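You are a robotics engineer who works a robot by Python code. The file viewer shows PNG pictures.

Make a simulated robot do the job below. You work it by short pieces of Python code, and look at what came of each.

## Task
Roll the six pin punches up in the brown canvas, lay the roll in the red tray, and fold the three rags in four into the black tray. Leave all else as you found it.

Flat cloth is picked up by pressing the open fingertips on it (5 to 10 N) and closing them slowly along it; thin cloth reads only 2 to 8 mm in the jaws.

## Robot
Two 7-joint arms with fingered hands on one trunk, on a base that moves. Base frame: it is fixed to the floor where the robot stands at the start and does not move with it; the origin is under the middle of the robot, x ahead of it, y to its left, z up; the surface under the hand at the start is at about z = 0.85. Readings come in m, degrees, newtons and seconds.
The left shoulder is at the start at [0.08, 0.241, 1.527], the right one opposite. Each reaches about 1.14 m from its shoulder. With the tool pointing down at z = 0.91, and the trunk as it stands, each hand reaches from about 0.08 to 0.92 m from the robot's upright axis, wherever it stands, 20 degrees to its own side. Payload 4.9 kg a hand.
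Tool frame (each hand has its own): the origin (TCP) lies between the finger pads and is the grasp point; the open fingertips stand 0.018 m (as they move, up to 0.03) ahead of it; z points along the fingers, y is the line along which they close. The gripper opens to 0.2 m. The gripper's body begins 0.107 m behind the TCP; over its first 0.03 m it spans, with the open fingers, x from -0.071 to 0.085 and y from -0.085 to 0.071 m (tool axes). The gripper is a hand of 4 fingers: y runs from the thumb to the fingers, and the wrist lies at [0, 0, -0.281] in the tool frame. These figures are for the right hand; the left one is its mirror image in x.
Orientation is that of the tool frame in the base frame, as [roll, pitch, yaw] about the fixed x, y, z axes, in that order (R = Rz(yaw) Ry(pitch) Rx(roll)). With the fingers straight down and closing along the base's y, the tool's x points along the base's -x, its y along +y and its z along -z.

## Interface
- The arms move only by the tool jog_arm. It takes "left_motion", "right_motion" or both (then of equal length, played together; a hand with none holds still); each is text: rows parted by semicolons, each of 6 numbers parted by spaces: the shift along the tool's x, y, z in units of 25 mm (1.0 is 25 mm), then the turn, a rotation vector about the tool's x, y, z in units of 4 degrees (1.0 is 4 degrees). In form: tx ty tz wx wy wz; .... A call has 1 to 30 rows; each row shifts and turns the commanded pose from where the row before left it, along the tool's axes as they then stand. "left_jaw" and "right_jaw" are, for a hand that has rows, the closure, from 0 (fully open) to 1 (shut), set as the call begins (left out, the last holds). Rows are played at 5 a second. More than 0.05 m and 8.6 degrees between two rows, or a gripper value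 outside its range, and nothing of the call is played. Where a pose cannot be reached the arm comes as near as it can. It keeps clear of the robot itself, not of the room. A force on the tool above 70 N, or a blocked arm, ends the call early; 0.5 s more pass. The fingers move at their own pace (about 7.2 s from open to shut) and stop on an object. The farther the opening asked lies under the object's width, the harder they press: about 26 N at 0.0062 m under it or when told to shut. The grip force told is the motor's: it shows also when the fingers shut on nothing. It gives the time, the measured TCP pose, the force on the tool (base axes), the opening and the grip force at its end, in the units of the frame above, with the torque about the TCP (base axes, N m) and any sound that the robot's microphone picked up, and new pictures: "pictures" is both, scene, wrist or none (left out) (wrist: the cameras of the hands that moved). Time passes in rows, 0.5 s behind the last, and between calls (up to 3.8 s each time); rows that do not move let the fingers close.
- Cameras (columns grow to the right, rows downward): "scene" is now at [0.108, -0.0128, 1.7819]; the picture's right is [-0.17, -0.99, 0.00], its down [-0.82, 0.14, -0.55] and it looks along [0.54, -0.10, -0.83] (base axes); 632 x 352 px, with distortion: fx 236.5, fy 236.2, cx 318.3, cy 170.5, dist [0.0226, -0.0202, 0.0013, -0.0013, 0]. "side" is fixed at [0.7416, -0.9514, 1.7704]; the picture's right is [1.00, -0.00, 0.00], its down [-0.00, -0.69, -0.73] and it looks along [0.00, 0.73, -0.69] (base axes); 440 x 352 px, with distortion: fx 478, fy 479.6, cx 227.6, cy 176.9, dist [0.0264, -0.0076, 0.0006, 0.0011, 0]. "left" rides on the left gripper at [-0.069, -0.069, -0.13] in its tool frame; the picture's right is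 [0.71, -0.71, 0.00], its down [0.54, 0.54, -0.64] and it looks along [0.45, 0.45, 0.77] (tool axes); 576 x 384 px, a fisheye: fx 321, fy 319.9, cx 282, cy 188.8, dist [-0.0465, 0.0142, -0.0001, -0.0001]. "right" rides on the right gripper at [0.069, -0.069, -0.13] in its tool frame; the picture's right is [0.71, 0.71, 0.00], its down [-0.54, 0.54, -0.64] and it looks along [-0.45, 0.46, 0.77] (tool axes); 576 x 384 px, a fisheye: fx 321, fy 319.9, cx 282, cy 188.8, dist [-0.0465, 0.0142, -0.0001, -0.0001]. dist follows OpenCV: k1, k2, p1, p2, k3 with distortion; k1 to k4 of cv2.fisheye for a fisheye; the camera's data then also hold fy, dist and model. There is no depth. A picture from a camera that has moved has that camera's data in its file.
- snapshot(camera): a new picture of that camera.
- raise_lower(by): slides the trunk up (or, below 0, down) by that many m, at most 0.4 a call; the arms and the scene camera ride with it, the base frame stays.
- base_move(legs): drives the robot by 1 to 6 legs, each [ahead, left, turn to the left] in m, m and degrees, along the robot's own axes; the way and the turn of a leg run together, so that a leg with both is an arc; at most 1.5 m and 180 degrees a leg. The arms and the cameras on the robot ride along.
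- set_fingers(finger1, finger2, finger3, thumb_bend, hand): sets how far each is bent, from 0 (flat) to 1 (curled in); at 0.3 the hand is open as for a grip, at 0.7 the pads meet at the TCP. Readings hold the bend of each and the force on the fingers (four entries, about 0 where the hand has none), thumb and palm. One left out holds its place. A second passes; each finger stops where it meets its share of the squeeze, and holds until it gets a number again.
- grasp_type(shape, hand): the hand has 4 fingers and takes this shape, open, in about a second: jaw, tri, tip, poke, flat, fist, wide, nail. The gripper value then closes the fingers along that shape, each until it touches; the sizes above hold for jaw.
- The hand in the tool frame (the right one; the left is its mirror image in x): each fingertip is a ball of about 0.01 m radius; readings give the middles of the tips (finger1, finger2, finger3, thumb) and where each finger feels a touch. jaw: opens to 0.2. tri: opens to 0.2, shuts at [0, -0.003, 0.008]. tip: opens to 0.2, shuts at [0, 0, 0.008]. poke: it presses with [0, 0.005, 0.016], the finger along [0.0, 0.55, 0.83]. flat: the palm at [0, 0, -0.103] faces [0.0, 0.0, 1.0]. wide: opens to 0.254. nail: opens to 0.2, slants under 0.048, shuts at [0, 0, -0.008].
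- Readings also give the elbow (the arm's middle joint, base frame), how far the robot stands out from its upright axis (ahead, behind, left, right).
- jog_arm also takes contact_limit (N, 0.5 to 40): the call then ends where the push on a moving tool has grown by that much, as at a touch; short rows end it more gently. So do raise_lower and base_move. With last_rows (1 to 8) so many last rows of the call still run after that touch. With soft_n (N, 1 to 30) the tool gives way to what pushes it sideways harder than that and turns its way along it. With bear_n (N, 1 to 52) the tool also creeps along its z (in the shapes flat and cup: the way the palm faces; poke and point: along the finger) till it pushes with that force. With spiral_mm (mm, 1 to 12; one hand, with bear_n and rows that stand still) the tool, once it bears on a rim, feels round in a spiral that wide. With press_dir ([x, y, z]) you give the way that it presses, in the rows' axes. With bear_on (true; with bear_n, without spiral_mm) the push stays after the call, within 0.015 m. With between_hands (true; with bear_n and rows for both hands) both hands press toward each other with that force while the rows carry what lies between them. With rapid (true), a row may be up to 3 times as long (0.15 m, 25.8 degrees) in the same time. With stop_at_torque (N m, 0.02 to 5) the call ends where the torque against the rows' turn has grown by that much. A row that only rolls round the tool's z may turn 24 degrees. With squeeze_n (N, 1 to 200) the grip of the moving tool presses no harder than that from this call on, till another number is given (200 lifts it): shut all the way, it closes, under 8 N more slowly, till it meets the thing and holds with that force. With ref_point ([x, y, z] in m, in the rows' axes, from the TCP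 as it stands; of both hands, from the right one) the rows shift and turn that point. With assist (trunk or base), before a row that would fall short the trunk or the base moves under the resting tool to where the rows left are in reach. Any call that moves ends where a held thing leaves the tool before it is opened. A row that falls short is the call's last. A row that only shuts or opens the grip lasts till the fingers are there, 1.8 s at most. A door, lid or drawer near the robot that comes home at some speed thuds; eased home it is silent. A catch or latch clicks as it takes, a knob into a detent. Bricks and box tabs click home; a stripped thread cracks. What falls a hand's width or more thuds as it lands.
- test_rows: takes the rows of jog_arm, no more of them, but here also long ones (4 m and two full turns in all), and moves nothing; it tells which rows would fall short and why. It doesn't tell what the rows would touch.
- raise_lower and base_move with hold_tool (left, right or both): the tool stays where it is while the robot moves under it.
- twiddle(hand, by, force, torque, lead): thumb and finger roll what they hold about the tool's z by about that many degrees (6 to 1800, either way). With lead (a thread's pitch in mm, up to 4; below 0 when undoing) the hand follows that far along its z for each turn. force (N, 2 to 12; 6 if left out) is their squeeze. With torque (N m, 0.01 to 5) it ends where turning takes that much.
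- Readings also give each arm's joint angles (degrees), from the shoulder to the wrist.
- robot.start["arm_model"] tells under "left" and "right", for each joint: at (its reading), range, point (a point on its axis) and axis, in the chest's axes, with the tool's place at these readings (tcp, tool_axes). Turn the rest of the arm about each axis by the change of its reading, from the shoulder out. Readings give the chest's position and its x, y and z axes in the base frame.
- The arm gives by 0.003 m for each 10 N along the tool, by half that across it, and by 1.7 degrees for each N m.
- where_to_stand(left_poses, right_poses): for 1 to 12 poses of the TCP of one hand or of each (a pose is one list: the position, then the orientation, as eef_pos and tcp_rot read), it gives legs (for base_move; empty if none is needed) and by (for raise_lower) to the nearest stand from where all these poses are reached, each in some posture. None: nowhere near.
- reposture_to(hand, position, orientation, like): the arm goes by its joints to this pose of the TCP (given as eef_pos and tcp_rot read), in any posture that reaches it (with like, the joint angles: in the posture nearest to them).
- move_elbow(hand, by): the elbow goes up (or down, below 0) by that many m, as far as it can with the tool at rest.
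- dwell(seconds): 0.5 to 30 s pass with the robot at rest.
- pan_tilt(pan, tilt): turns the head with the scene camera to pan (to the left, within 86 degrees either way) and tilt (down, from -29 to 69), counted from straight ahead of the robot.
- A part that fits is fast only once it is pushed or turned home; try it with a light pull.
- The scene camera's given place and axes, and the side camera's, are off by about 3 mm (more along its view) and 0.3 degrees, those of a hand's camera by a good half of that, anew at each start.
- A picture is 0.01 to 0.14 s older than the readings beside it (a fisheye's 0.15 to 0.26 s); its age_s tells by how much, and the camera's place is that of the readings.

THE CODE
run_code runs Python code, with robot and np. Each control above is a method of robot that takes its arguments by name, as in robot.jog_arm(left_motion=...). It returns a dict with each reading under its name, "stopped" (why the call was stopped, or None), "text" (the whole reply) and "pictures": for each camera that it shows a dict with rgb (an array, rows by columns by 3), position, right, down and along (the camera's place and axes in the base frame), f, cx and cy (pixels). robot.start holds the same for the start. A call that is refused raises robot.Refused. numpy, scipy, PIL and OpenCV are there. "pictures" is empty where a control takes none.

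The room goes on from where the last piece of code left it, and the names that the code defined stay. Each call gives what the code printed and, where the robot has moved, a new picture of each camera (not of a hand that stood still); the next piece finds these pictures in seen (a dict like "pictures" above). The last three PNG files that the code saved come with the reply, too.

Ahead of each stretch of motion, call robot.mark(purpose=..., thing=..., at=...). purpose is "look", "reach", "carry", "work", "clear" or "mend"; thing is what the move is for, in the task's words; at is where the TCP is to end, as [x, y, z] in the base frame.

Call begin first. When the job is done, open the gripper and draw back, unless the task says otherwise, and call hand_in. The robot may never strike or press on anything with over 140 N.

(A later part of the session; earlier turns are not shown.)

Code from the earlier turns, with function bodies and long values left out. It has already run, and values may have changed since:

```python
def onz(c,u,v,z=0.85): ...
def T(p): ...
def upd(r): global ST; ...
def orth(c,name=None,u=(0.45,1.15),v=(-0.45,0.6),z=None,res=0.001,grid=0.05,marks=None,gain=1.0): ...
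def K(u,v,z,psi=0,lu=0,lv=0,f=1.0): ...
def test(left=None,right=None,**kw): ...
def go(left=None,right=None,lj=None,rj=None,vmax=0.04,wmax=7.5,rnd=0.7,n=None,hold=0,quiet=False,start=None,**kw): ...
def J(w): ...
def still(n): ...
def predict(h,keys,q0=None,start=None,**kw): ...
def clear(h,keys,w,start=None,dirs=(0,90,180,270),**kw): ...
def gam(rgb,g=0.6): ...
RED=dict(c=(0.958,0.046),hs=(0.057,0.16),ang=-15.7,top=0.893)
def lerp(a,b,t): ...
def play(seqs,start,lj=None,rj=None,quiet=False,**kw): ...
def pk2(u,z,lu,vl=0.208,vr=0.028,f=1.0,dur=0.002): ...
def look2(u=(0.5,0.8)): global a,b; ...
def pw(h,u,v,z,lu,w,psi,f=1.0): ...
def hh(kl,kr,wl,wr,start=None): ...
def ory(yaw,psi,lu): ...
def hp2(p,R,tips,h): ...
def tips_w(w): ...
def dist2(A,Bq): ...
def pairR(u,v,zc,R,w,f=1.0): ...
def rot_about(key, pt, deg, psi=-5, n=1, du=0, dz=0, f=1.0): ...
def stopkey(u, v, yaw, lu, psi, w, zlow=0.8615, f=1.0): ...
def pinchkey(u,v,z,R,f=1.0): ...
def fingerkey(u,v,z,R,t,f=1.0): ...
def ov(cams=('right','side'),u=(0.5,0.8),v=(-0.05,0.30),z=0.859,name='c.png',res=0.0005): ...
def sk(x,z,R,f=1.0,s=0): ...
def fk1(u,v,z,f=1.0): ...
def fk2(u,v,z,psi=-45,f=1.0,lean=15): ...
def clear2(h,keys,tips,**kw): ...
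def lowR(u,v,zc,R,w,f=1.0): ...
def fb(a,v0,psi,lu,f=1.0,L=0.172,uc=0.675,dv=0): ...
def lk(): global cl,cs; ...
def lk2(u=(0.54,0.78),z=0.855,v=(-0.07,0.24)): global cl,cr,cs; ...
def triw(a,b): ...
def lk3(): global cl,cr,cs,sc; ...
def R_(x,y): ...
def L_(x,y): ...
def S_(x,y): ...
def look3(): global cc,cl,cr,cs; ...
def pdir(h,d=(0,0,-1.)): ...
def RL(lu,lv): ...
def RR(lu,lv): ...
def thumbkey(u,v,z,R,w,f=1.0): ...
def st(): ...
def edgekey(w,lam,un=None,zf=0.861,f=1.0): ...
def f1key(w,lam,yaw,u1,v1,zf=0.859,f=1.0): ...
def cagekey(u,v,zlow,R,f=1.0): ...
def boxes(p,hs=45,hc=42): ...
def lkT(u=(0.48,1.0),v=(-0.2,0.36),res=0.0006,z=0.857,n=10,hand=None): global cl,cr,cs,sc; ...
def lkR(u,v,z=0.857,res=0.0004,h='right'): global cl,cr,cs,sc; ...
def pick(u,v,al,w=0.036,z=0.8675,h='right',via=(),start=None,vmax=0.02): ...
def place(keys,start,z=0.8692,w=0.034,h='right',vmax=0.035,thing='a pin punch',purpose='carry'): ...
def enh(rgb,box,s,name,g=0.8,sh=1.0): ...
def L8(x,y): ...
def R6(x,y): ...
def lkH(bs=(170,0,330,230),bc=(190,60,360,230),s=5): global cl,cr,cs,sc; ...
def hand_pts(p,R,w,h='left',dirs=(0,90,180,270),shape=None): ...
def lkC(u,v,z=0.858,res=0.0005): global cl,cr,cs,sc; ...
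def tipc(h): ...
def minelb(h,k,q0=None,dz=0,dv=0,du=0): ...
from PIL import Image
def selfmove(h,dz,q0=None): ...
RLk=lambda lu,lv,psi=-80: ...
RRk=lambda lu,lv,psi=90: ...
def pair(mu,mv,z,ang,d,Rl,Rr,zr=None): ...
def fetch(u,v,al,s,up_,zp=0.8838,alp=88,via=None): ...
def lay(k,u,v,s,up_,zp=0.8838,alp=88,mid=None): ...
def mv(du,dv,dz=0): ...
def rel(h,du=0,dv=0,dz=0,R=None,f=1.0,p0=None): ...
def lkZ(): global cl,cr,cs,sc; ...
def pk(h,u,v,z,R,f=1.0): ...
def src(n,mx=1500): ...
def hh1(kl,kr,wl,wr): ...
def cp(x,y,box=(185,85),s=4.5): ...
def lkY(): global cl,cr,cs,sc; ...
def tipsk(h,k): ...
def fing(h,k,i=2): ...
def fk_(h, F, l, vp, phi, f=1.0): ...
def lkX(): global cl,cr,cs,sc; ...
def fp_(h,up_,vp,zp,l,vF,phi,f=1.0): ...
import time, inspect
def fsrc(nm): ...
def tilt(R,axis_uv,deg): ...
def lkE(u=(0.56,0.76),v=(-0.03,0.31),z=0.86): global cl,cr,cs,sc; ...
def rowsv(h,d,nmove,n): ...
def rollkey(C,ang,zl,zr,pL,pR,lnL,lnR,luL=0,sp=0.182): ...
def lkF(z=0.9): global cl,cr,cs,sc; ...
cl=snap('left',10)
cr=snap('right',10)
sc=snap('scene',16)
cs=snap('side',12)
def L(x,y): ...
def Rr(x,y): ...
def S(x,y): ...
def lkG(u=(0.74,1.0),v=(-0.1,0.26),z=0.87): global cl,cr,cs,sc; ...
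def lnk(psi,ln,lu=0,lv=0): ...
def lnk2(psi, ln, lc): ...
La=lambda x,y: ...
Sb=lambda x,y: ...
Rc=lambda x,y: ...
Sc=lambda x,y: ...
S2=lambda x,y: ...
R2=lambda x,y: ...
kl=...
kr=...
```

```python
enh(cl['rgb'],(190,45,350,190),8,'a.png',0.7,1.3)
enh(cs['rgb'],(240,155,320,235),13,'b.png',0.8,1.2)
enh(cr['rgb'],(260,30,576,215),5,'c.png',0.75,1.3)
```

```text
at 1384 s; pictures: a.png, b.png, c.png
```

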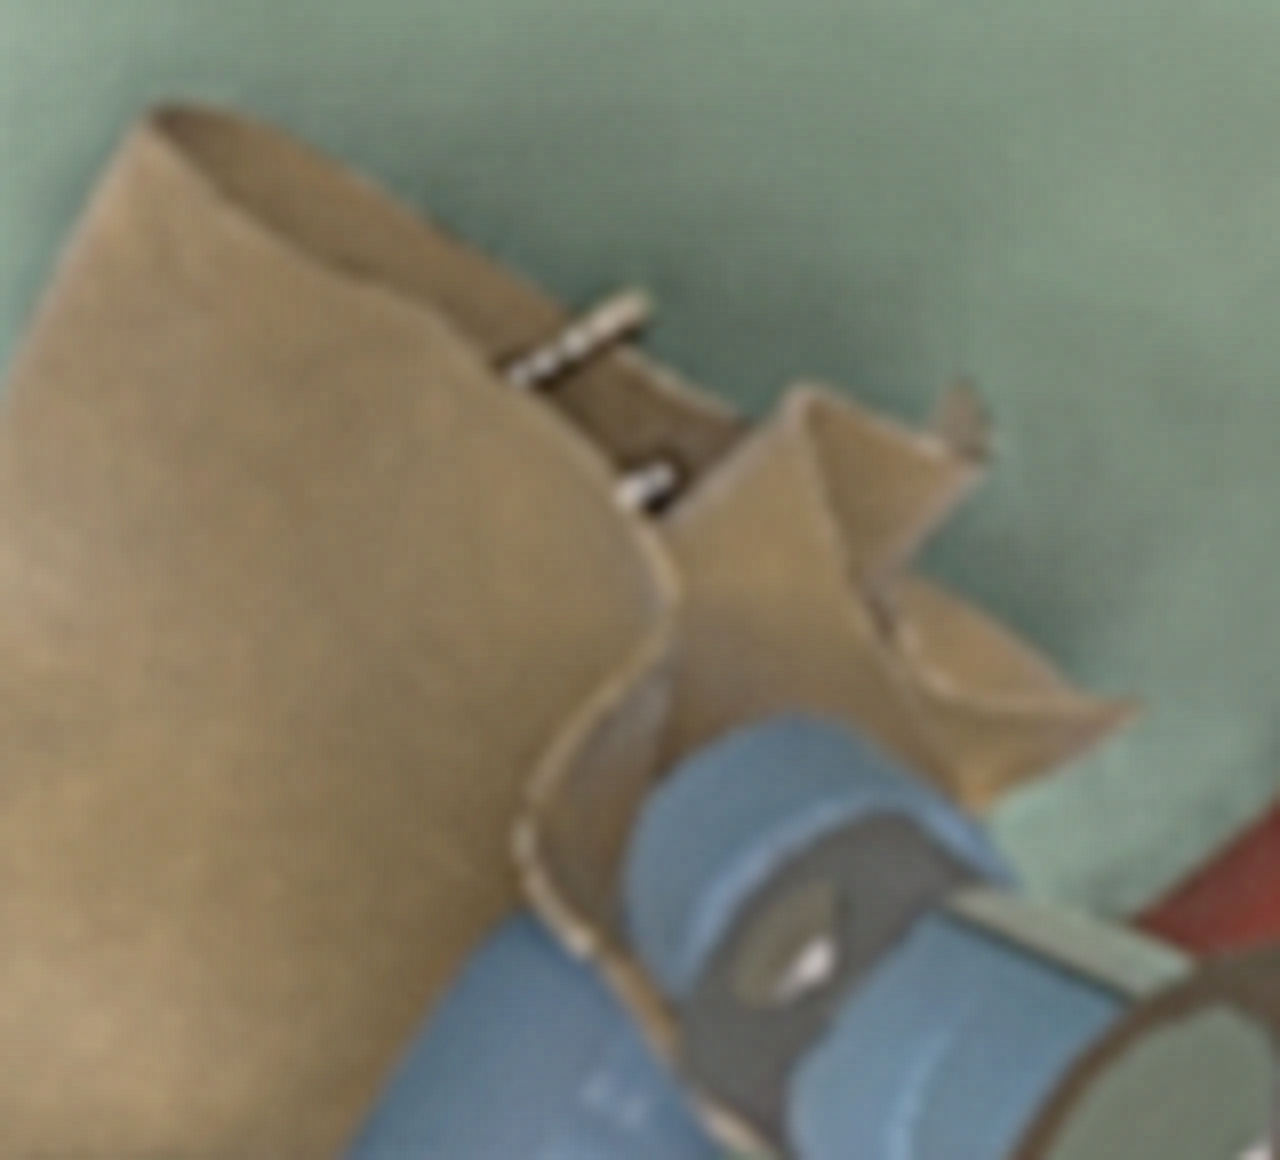

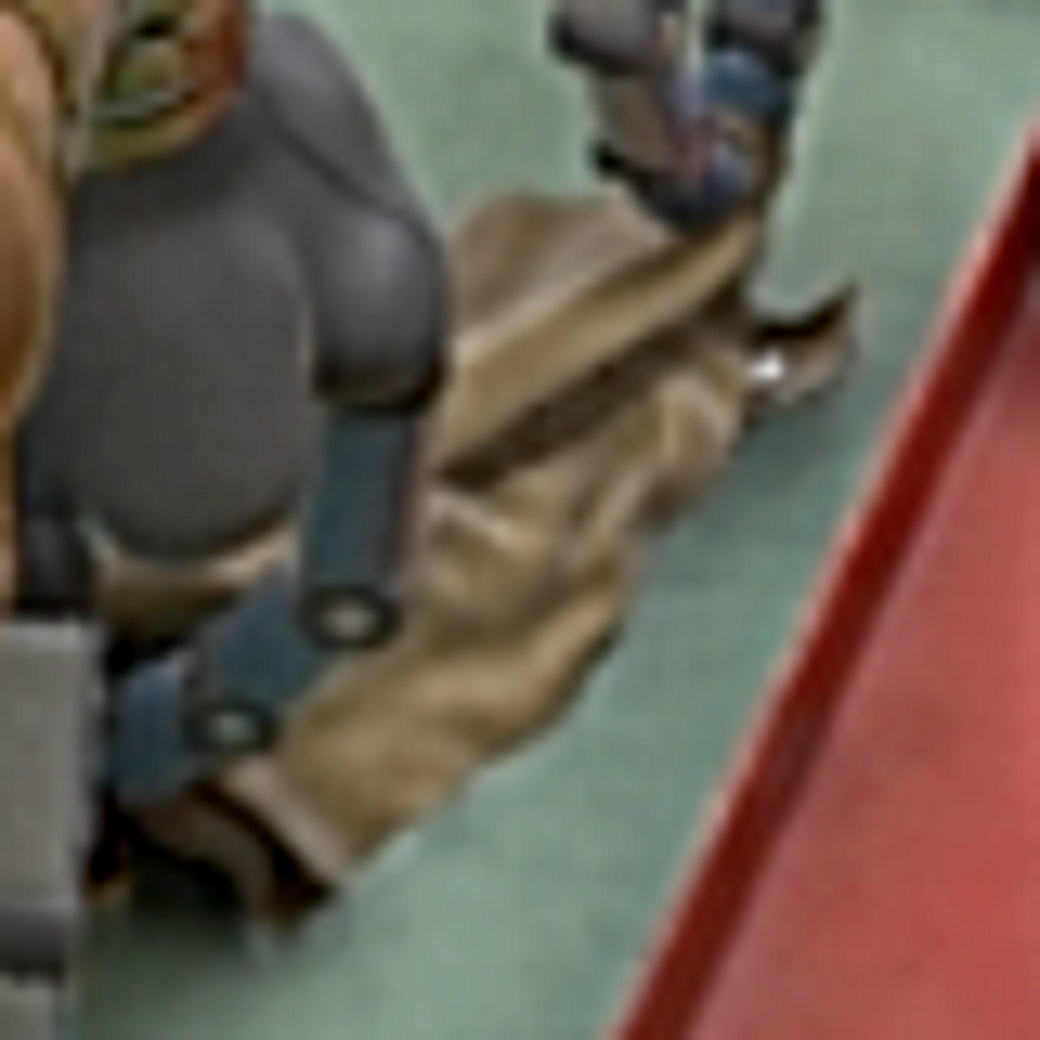

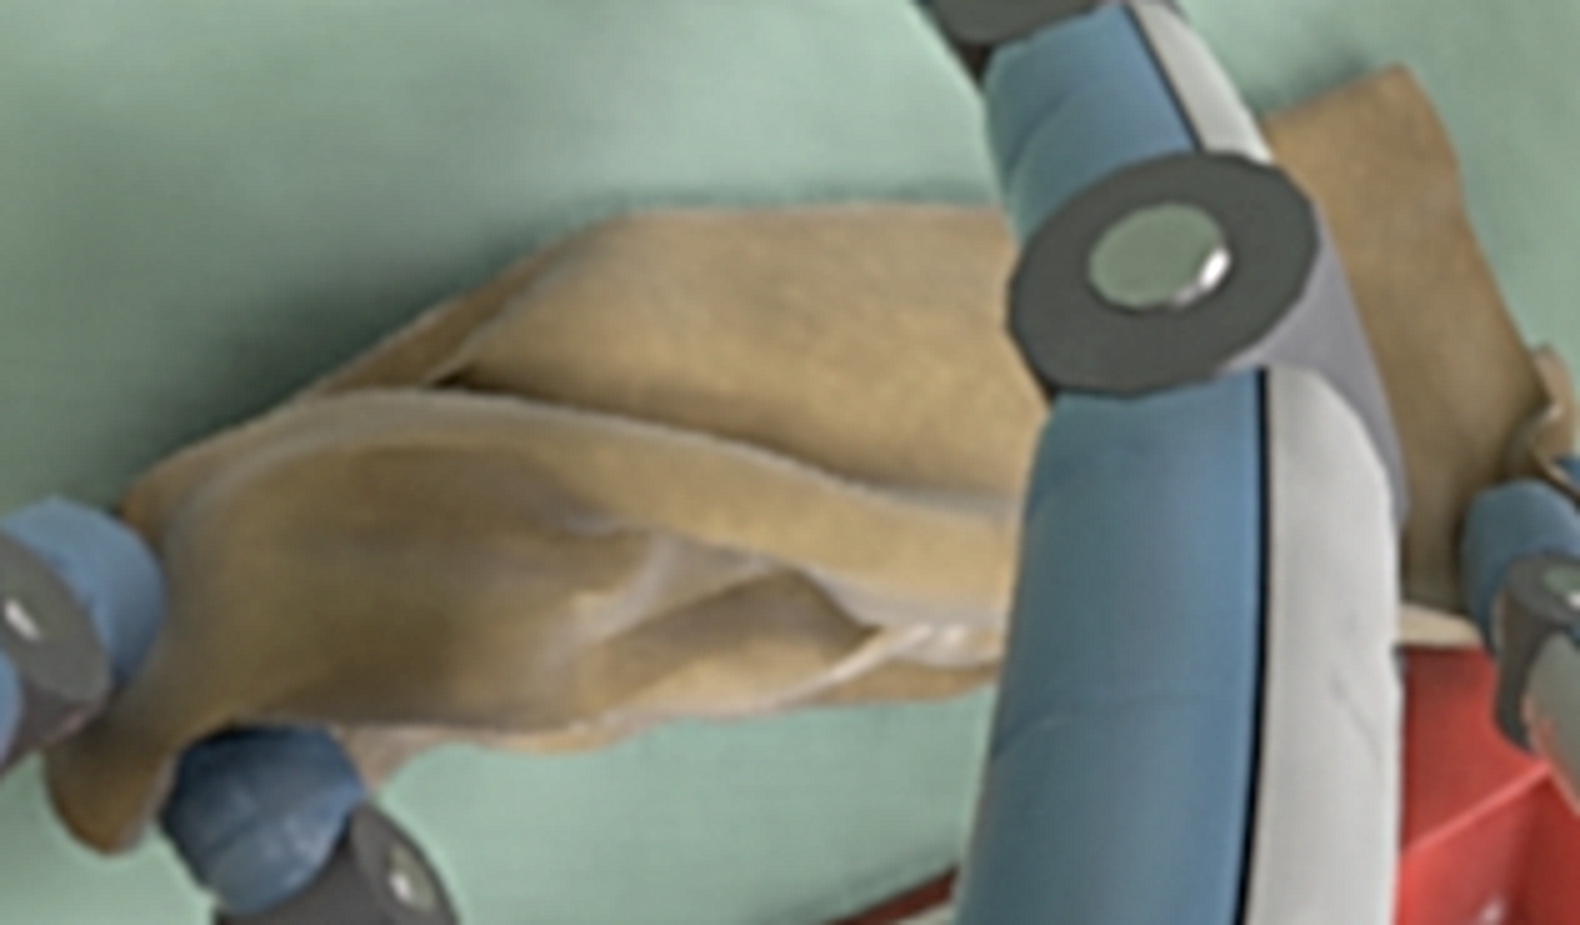

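```python
kr=[K(0.800,-0.02,0.93,0,0,-4),K(0.80,-0.11,0.99,-20,0,-3),K(0.82,-0.17,1.0,-45,0,0)]
kl=[K(0.918,0.165,0.935,-116,-6,6),K(0.915,0.10,0.935,-119,-6,3),K(0.913,0.088,0.905,-119,-6,3.5)]
hh(kl,kr,0.05,0.05);clear('left',kl,0.05);clear('right',kr,0.05);ql=predict('left',kl);predict('right',kr)
s={'left':kl[-1][:2],'right':kr[-1][:2]}
k2=[K(0.913,0.088,0.8725,-119,-6,3.3),K(0.86,0.108,0.8725,-113,-6,2.5),K(0.775,0.115,0.8725,-100,-5,1)]
clear('left',k2,0.05,start=s);predict('left',k2,q0=ql,start=s);hh(k2,None,0.05,0.05,start=s)
print(tipsk('left',k2[0]))
```

```text
hand-hand mm [63. 54. 39. 30. 31. 39. 59. 84. 95.]
left clearance mm black,red,table,lfence,bfence [ 77.6  13.2  35.5 259.9  72. ] at rows [0 5 5 0 0]
right clearance mm black,red,table,lfence,bfence [164.   52.8  38.2 420.5 196.3] at rows [0 0 0 0 8]
left pred elbow v range 0.2979 0.3425 end [0.5521 0.2979 1.342 ] q [  14.   83. -112.   67.   91.  -60.  -82.] maxerr 0.0
right pred elbow v range -0.5628 -0.4262 end [ 0.699  -0.5628  1.3369] q [  51.   82. -100.  110.   79.  -83.  124.] maxerr 0.0
left clearance mm black,red,table,lfence,bfence [ 97.4  -2.2   3.  340.9  82.1] at rows [5 4 6 3 0]
left pred elbow v range 0.2961 0.3811 end [0.5001 0.3811 1.3551] q [  26.   86. -119.   94.   79.  -57.  -45.] maxerr 0.0
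hand-hand mm [ 94. 100. 113. 115. 119. 125. 128.]
[[0.8016, 0.1502, 0.8579], [0.9068, 0.0769, 0.8632], [1.014, 0.032, 0.8801], [0.9155, 0.0906, 0.8623]]
at 1384 s; pictures: none, as the robot has not moved
```

```python
kr=[K(0.800,-0.025,0.935,0,0,-4),K(0.80,-0.12,0.99,-30,0,-3)]
kl=[K(0.918,0.168,0.935,-116,-7,6),K(0.916,0.105,0.935,-119,-7,3.5),K(0.914,0.090,0.915,-119,-7.3,4)]
robot.mark(purpose='mend',thing='canvas roll',at=[float(x) for x in kl[-1][0]])
r=upd(robot.jog_arm(left_motion=still(4),right_motion=still(4),left_jaw=J(0.05),right_jaw=J(0.07)))
go(left=kl,right=kr,vmax=0.013,wmax=5,hold=1)
lkG(u=(0.74,1.0),v=(-0.08,0.26),z=0.862)
```

```text
t 1390.0 stopped None
left uvz [0.9136 0.0893 0.9152] psi,lu,lv [-119.    -7.1    4.2] F [-0.6, -1.1, -0.9] w 0.0508 grip 0.0 ff [0.1, 0.0, 0.0, 0.0, 0.1, 0.0] 
    elbow [0.5474 0.3099 1.358 ] q [15.3, 85.4, -112.9, 71.0, 91.5, -58.5, -80.4]
right uvz [ 0.8006 -0.1198  0.9897] psi,lu,lv [-29.8   0.1  -3.5] F [2.0, 1.5, -1.3] w 0.07 grip 0.0 ff [0.1, 0.0, 0.0, 0.0, 0.0, 0.1] 
    elbow [ 0.708  -0.5401  1.331 ] q [47.2, 80.8, -100.9, 111.1, 77.6, -79.8, 113.3]
    err left [-0.0004 -0.0007  0.0002] 0.27 rows 15
    err right [ 0.0006  0.0002 -0.0003] 0.56 rows 15
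    ["left joints allow a turn about the tool's z of: [90.0, -250.0]", "right joints allow a turn about the tool's z of: [60.0, -280.0]", 'stops so far: 1']
at 1390 s; pictures: scene, right, left, side, a.png, b.png, c.png
```

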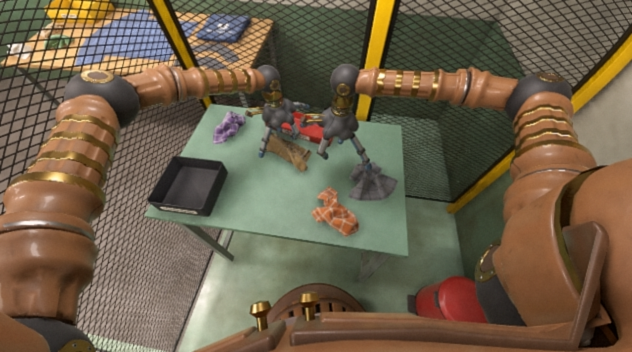

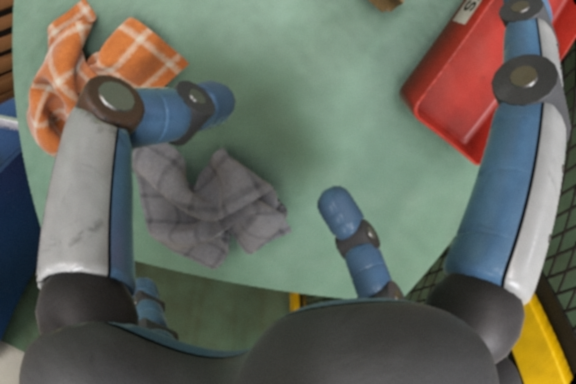

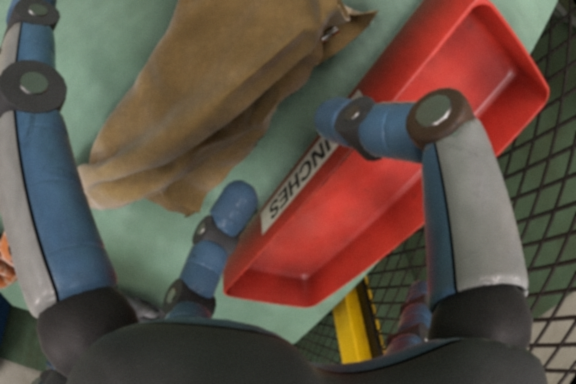

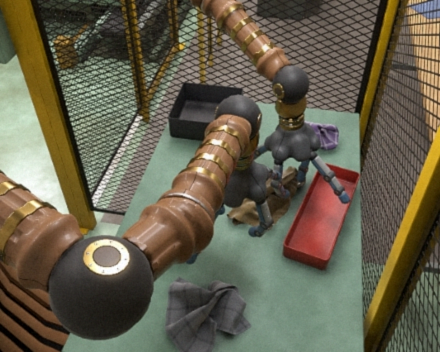

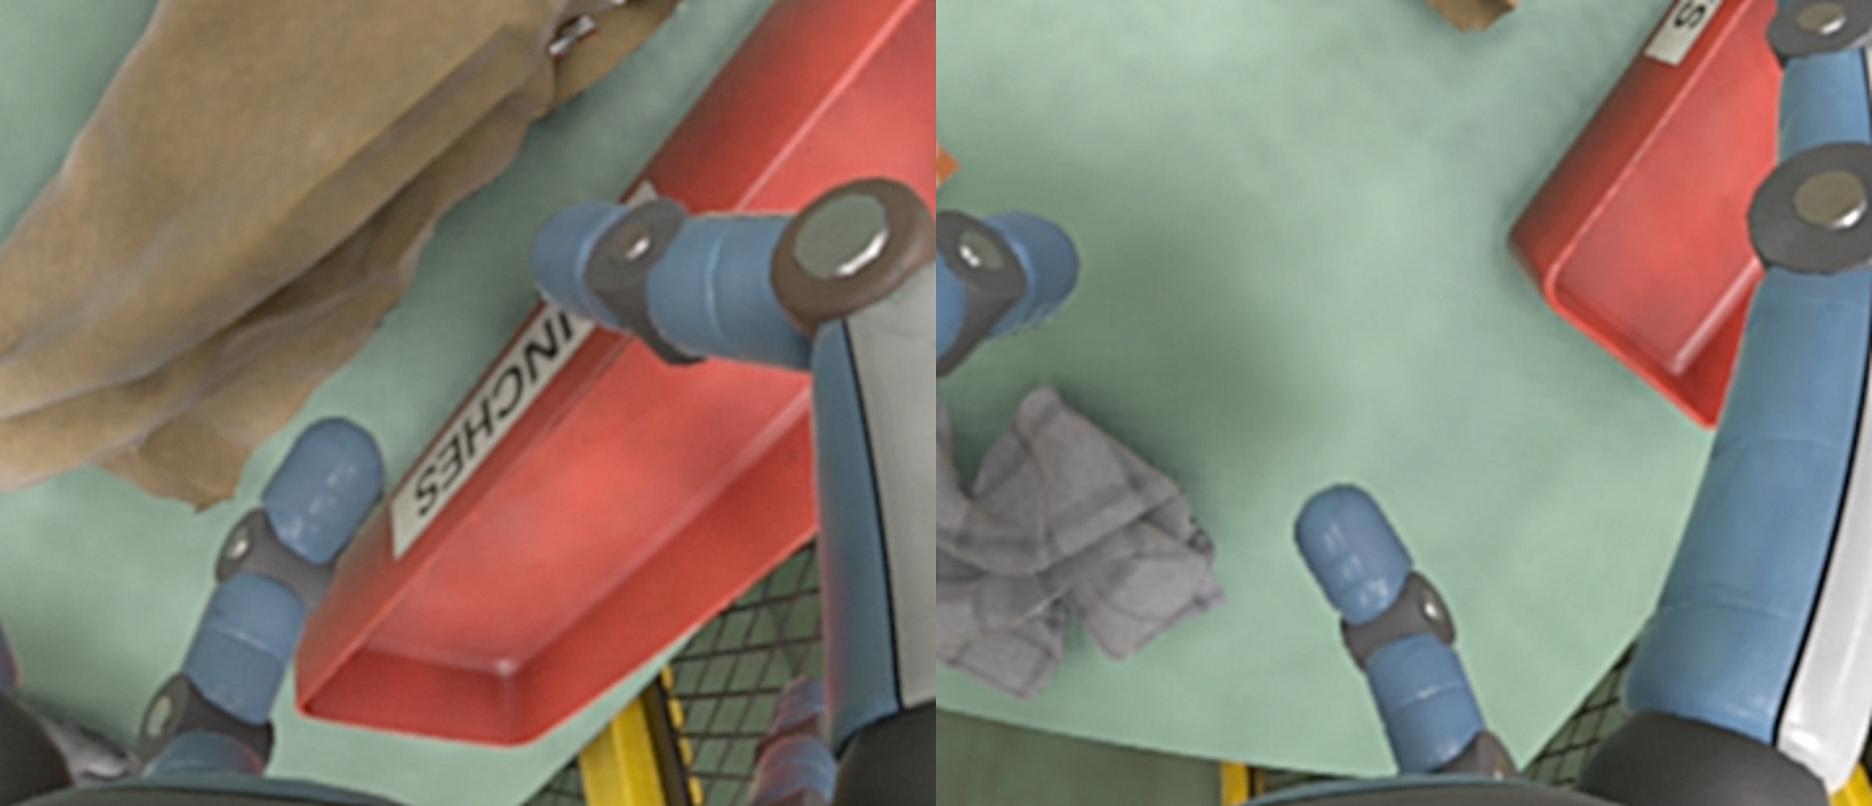

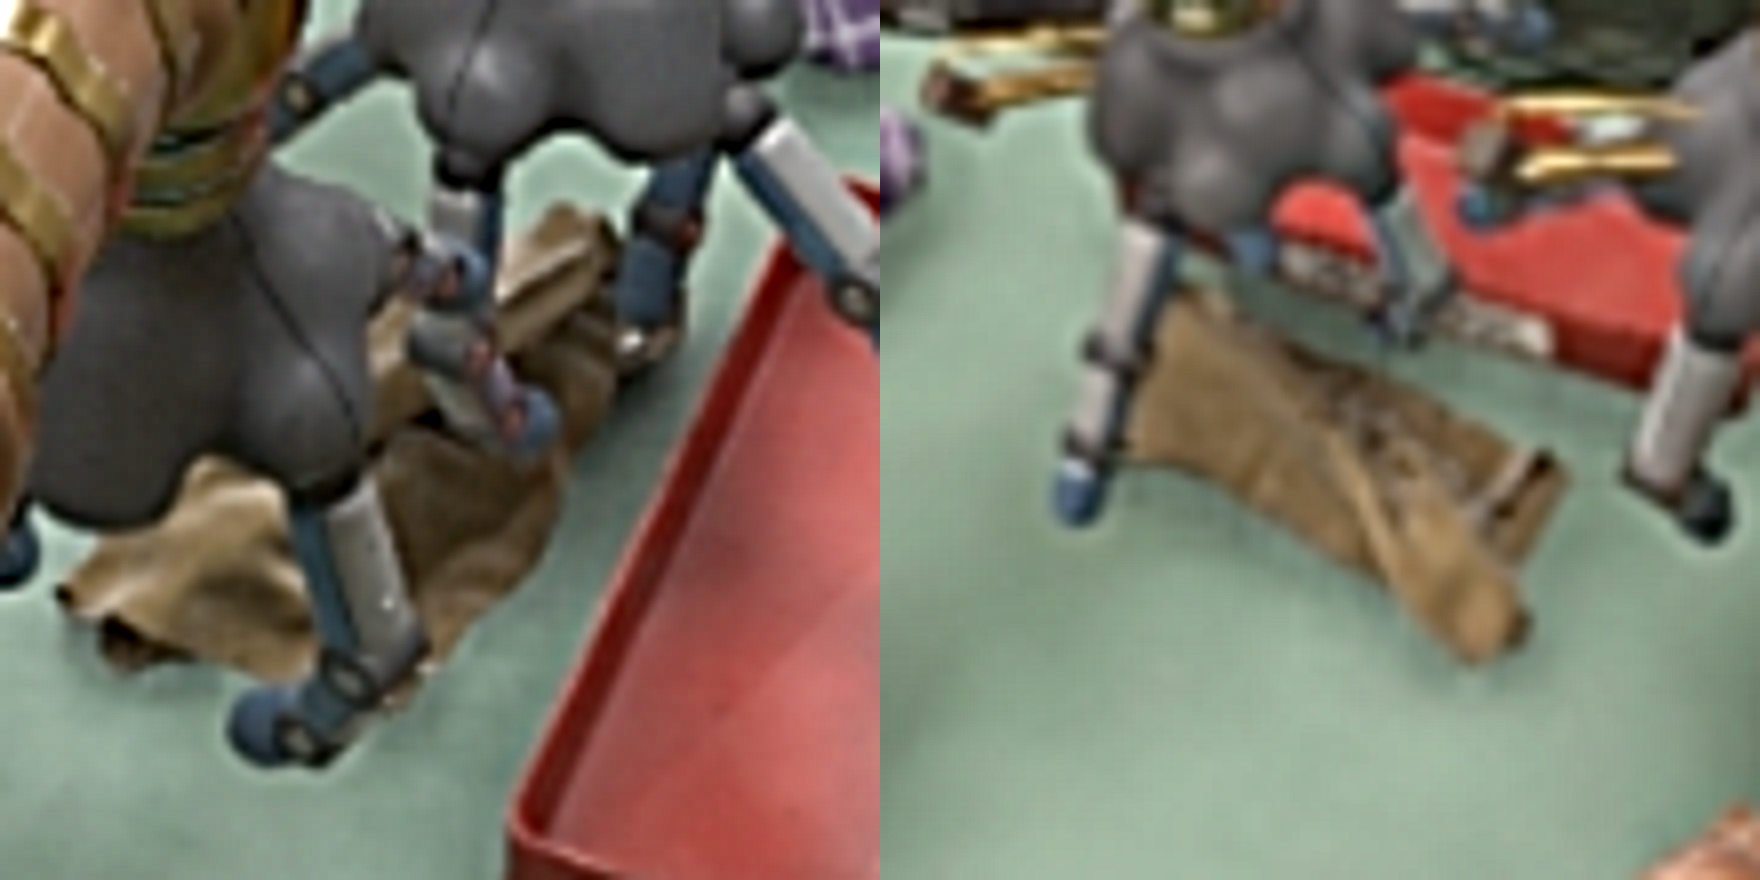

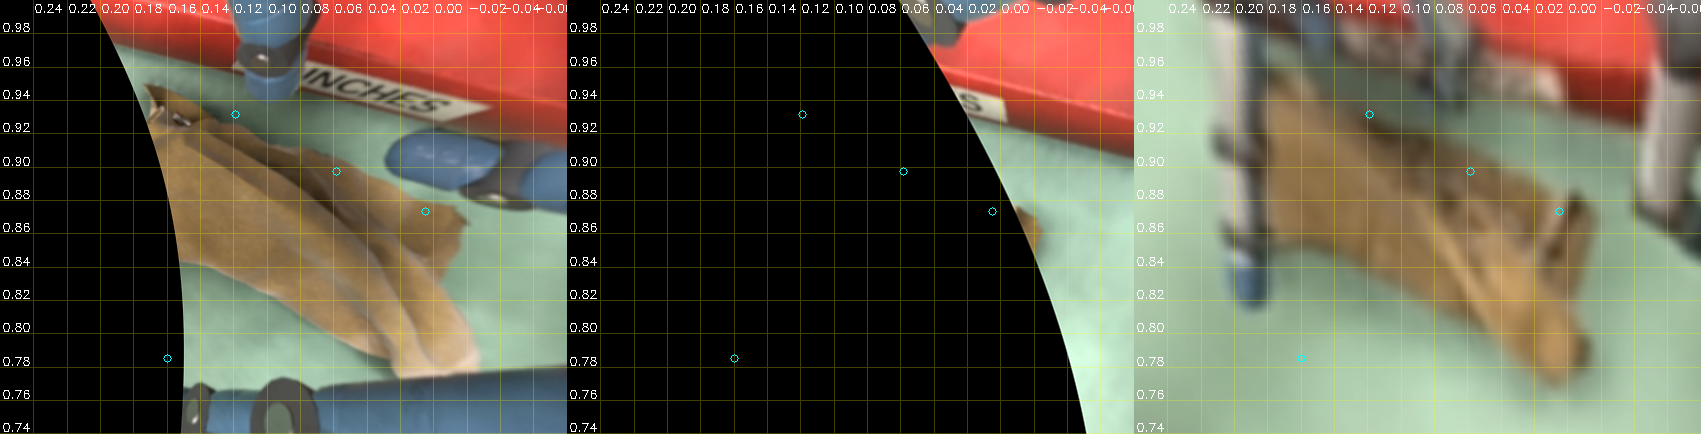

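```python
k2=[K(0.919,0.088,0.885,-115,-7.3,3.5,0.5),K(0.917,0.089,0.873,-115,-7.3,3.4,0.5),K(0.86,0.108,0.873,-111,-7.5,2.8),K(0.775,0.115,0.873,-99,-7,1)]
clear('left',k2,0.05);predict('left',k2)
robot.mark(purpose='mend',thing='canvas roll',at=[float(x) for x in k2[-1][0]])
go(left=k2,vmax=0.008,wmax=3,hold=2)
lkG(u=(0.6,0.9),v=(-0.08,0.28),z=0.862)
```

```text
left clearance mm black,red,table,lfence,bfence [ 96.5   3.9   3.5 342.2  75.3] at rows [6 5 7 4 1]
left pred elbow v range 0.2962 0.3827 end [0.499  0.3827 1.3628] q [  26.   87. -121.   96.   77.  -55.  -42.] maxerr 0.0
t 1397.3 stopped None
left uvz [0.7753 0.1158 0.8733] psi,lu,lv [-99.3  -7.    1.1] F [1.7, -2.6, 2.5] w 0.0502 grip 0.0 ff [0.0, 0.0, 0.0, 0.1, 0.0, 0.1] 
    elbow [0.4983 0.3843 1.37  ] q [26.4, 87.7, -121.2, 96.7, 76.8, -54.4, -41.0]
    err left [0.0003 0.0008 0.0003] 0.33 rows 33
    ["left joints allow a turn about the tool's z of: [130.0, -260.0]", 'stops so far: 1']
at 1397 s; pictures: scene, left, side, a.png, b.png, c.png
```

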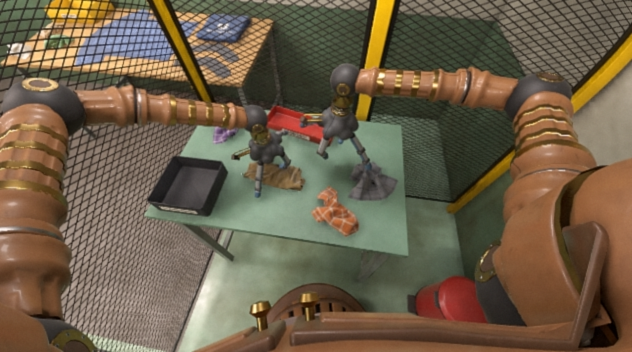

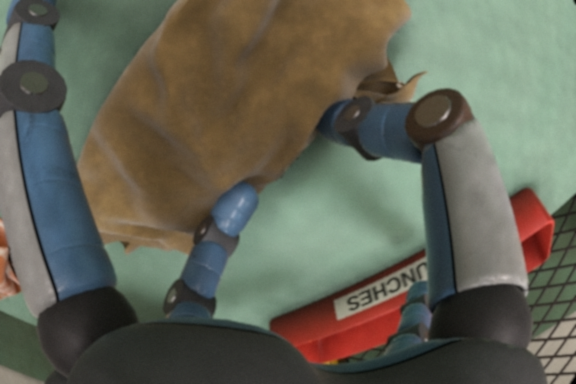

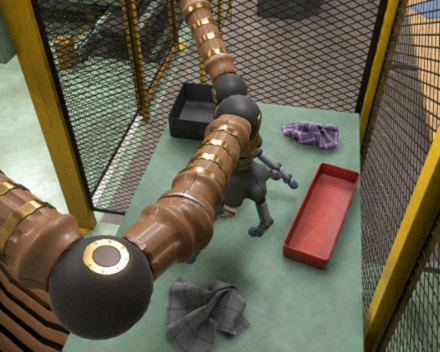

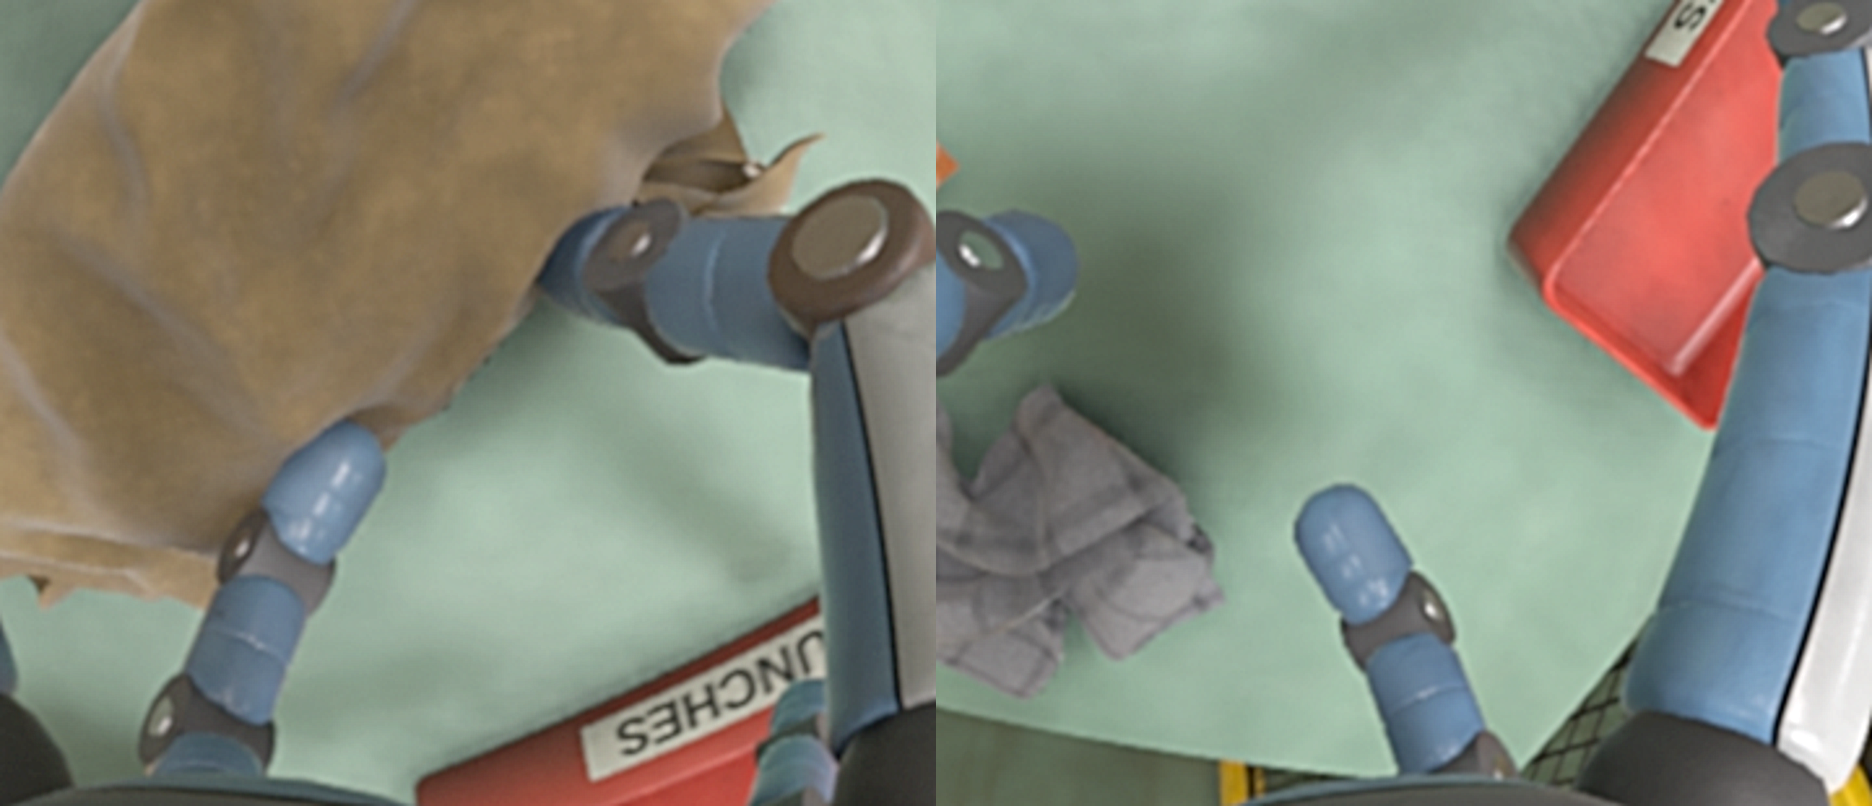

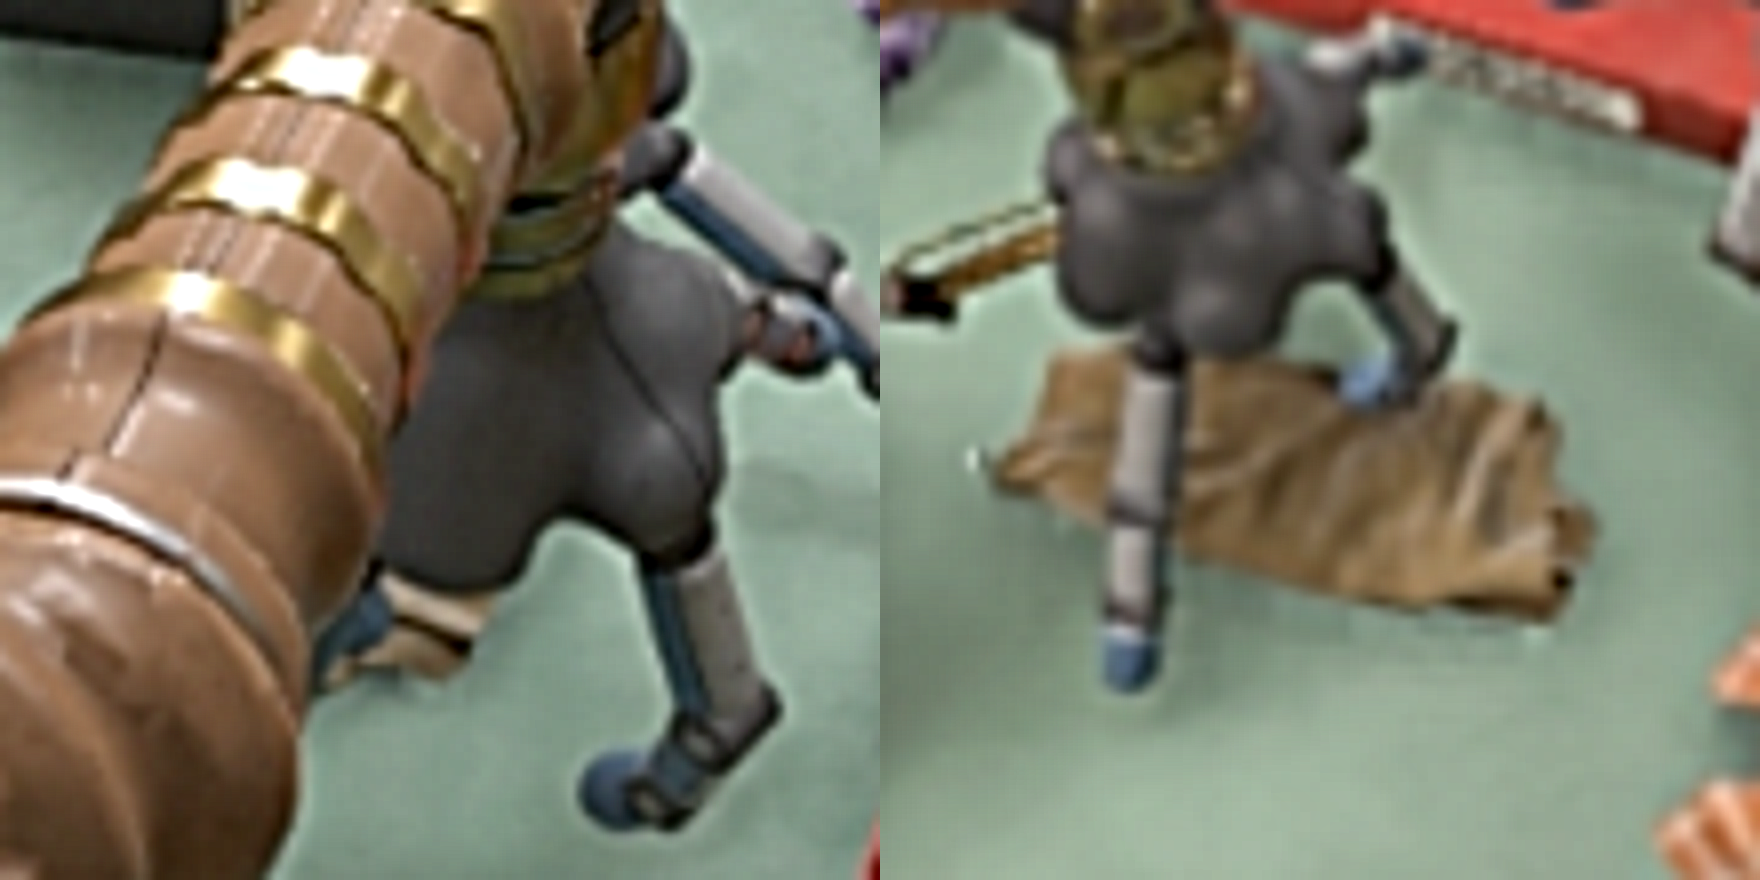

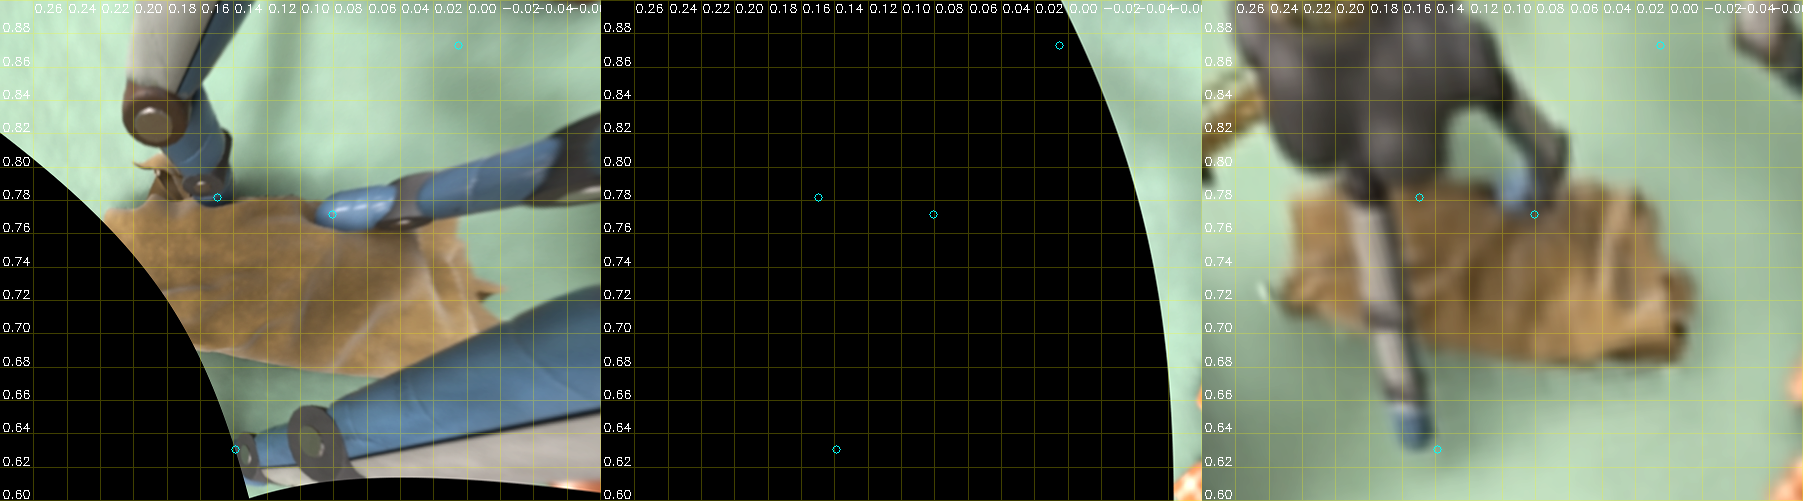

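```python
c0=robot.start['pictures']['side']
Image.fromarray(np.hstack([orth(c_,None,u=(0.84,1.12),v=(-0.15,0.25),z=0.892,res=0.0005,gain=1.1,grid=0.02) for c_ in (c0,cs)])).save('a.png')
s0=robot.start['pictures']['scene']
Image.fromarray(np.hstack([orth(c_,None,u=(0.48,1.12),v=(-0.42,0.55),z=0.853,res=0.0011,gain=1.1,grid=0.05) for c_ in (c0,s0)])).save('b.png')
```

```text
at 1397 s; pictures: a.png, b.png
```

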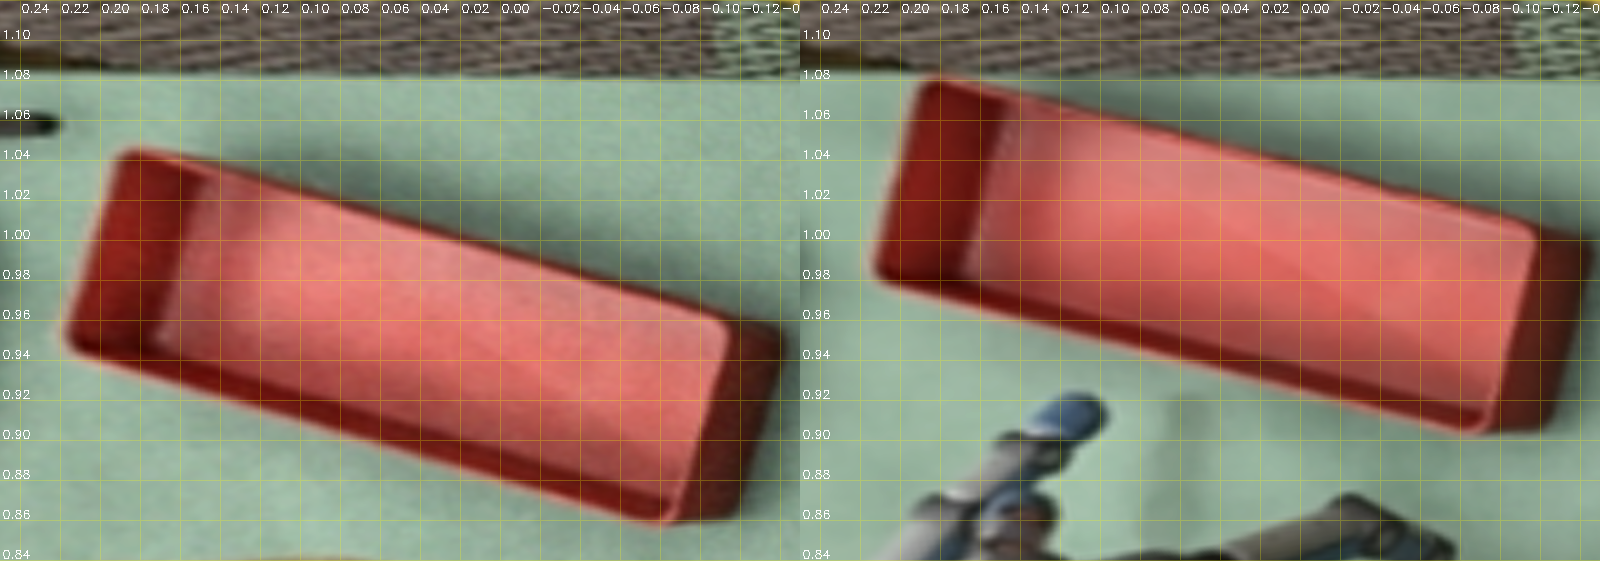

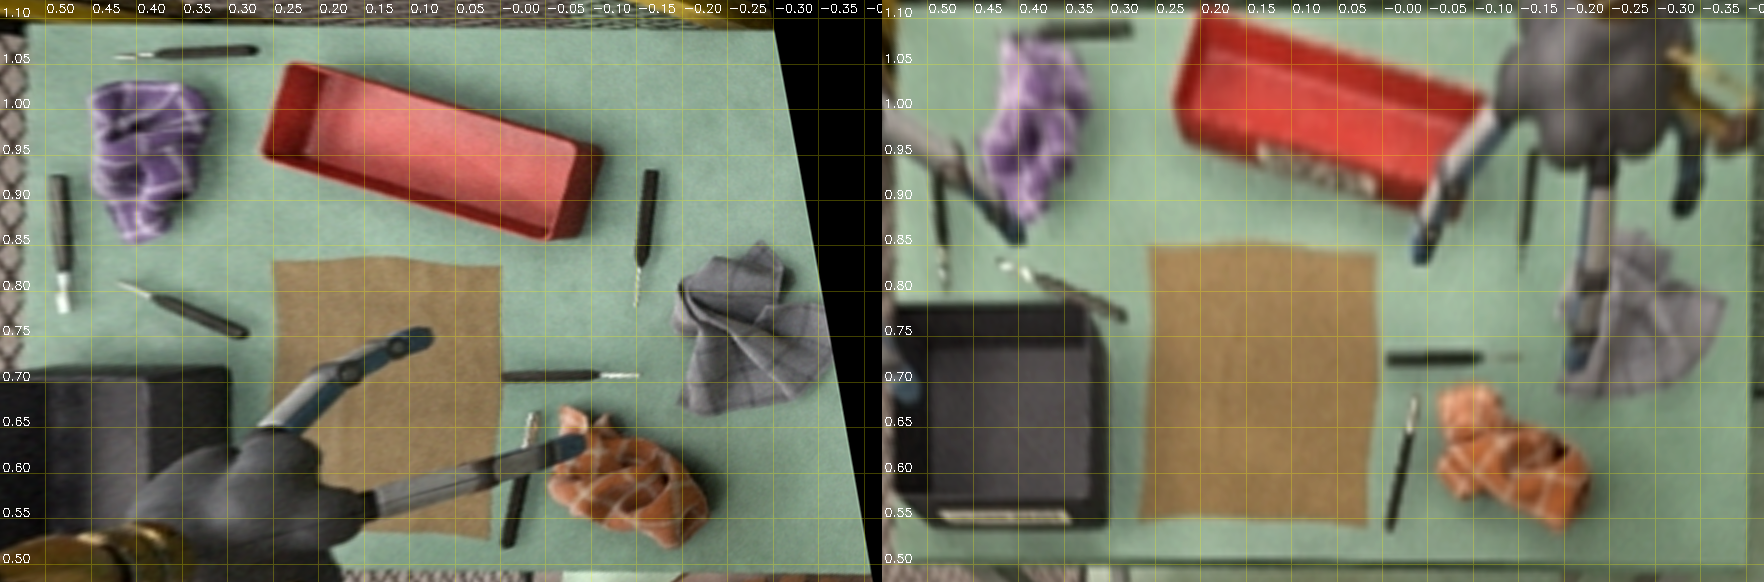

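```python
RED['c']=(0.9985,0.041);RED['ang']=-14.2
a1=np.radians(14.2);n1=np.array([np.cos(a1),-np.sin(a1)]);c1=np.array(RED['c'])
p0=c1-0.034*n1
kl=[K(0.785,0.135,0.92,-97,-5,1),K(0.775,0.215,0.975,-92,0,3)]
kr=[K(0.86,-0.10,0.99,10,0,-3),K(0.935,-0.005,0.965,65,-3,0),K(*p0,0.925,75.8,-3,0.8),K(*p0,0.882,75.8,-3,0.8)]
hh(kl,kr,0.05,0.09);clear('right',kr,0.09);clear('left',kl,0.05);predict('left',kl);predict('right',kr);test(left=kl,right=kr)
```

```text
hand-hand mm [83. 75. 66. 61. 59. 53. 43. 35. 28. 24. 25. 32. 43. 54. 61. 75. 84. 89.]
right clearance mm black,red,table,lfence,bfence [219.9   6.5  12.5 423.8  13.3] at rows [17 17 17 17 17]
left clearance mm black,red,table,lfence,bfence [ 70.1  29.5  15.2 249.7 193.4] at rows [5 0 0 5 2]
left pred elbow v range 0.3845 0.4323 end [0.4536 0.4323 1.4222] q [  35.   94. -114.   93.   95.  -64.  -55.] maxerr 0.0
right pred elbow v range -0.5345 -0.2717 end [ 0.7292 -0.2717  1.2945] q [  11.   76. -103.   53.   83.  -71.  -13.] maxerr 0.0
18 rows: every row is in reach
left fingertips at the last pose, as now bent (base frame): [[0.658, 0.105, 0.987], [0.794, 0.039, 0.969], [0.943, 0.043, 0.988], [0.808, 0.107, 0.965]]
right fingertips at the last pose, as now bent (base frame): [[0.827, -0.064, 0.886], [0.979, -0.084, 0.874], [1.091, -0.185, 0.905], [0.941, -0.166, 0.874]]
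at 1397 s; pictures: scene, side
```

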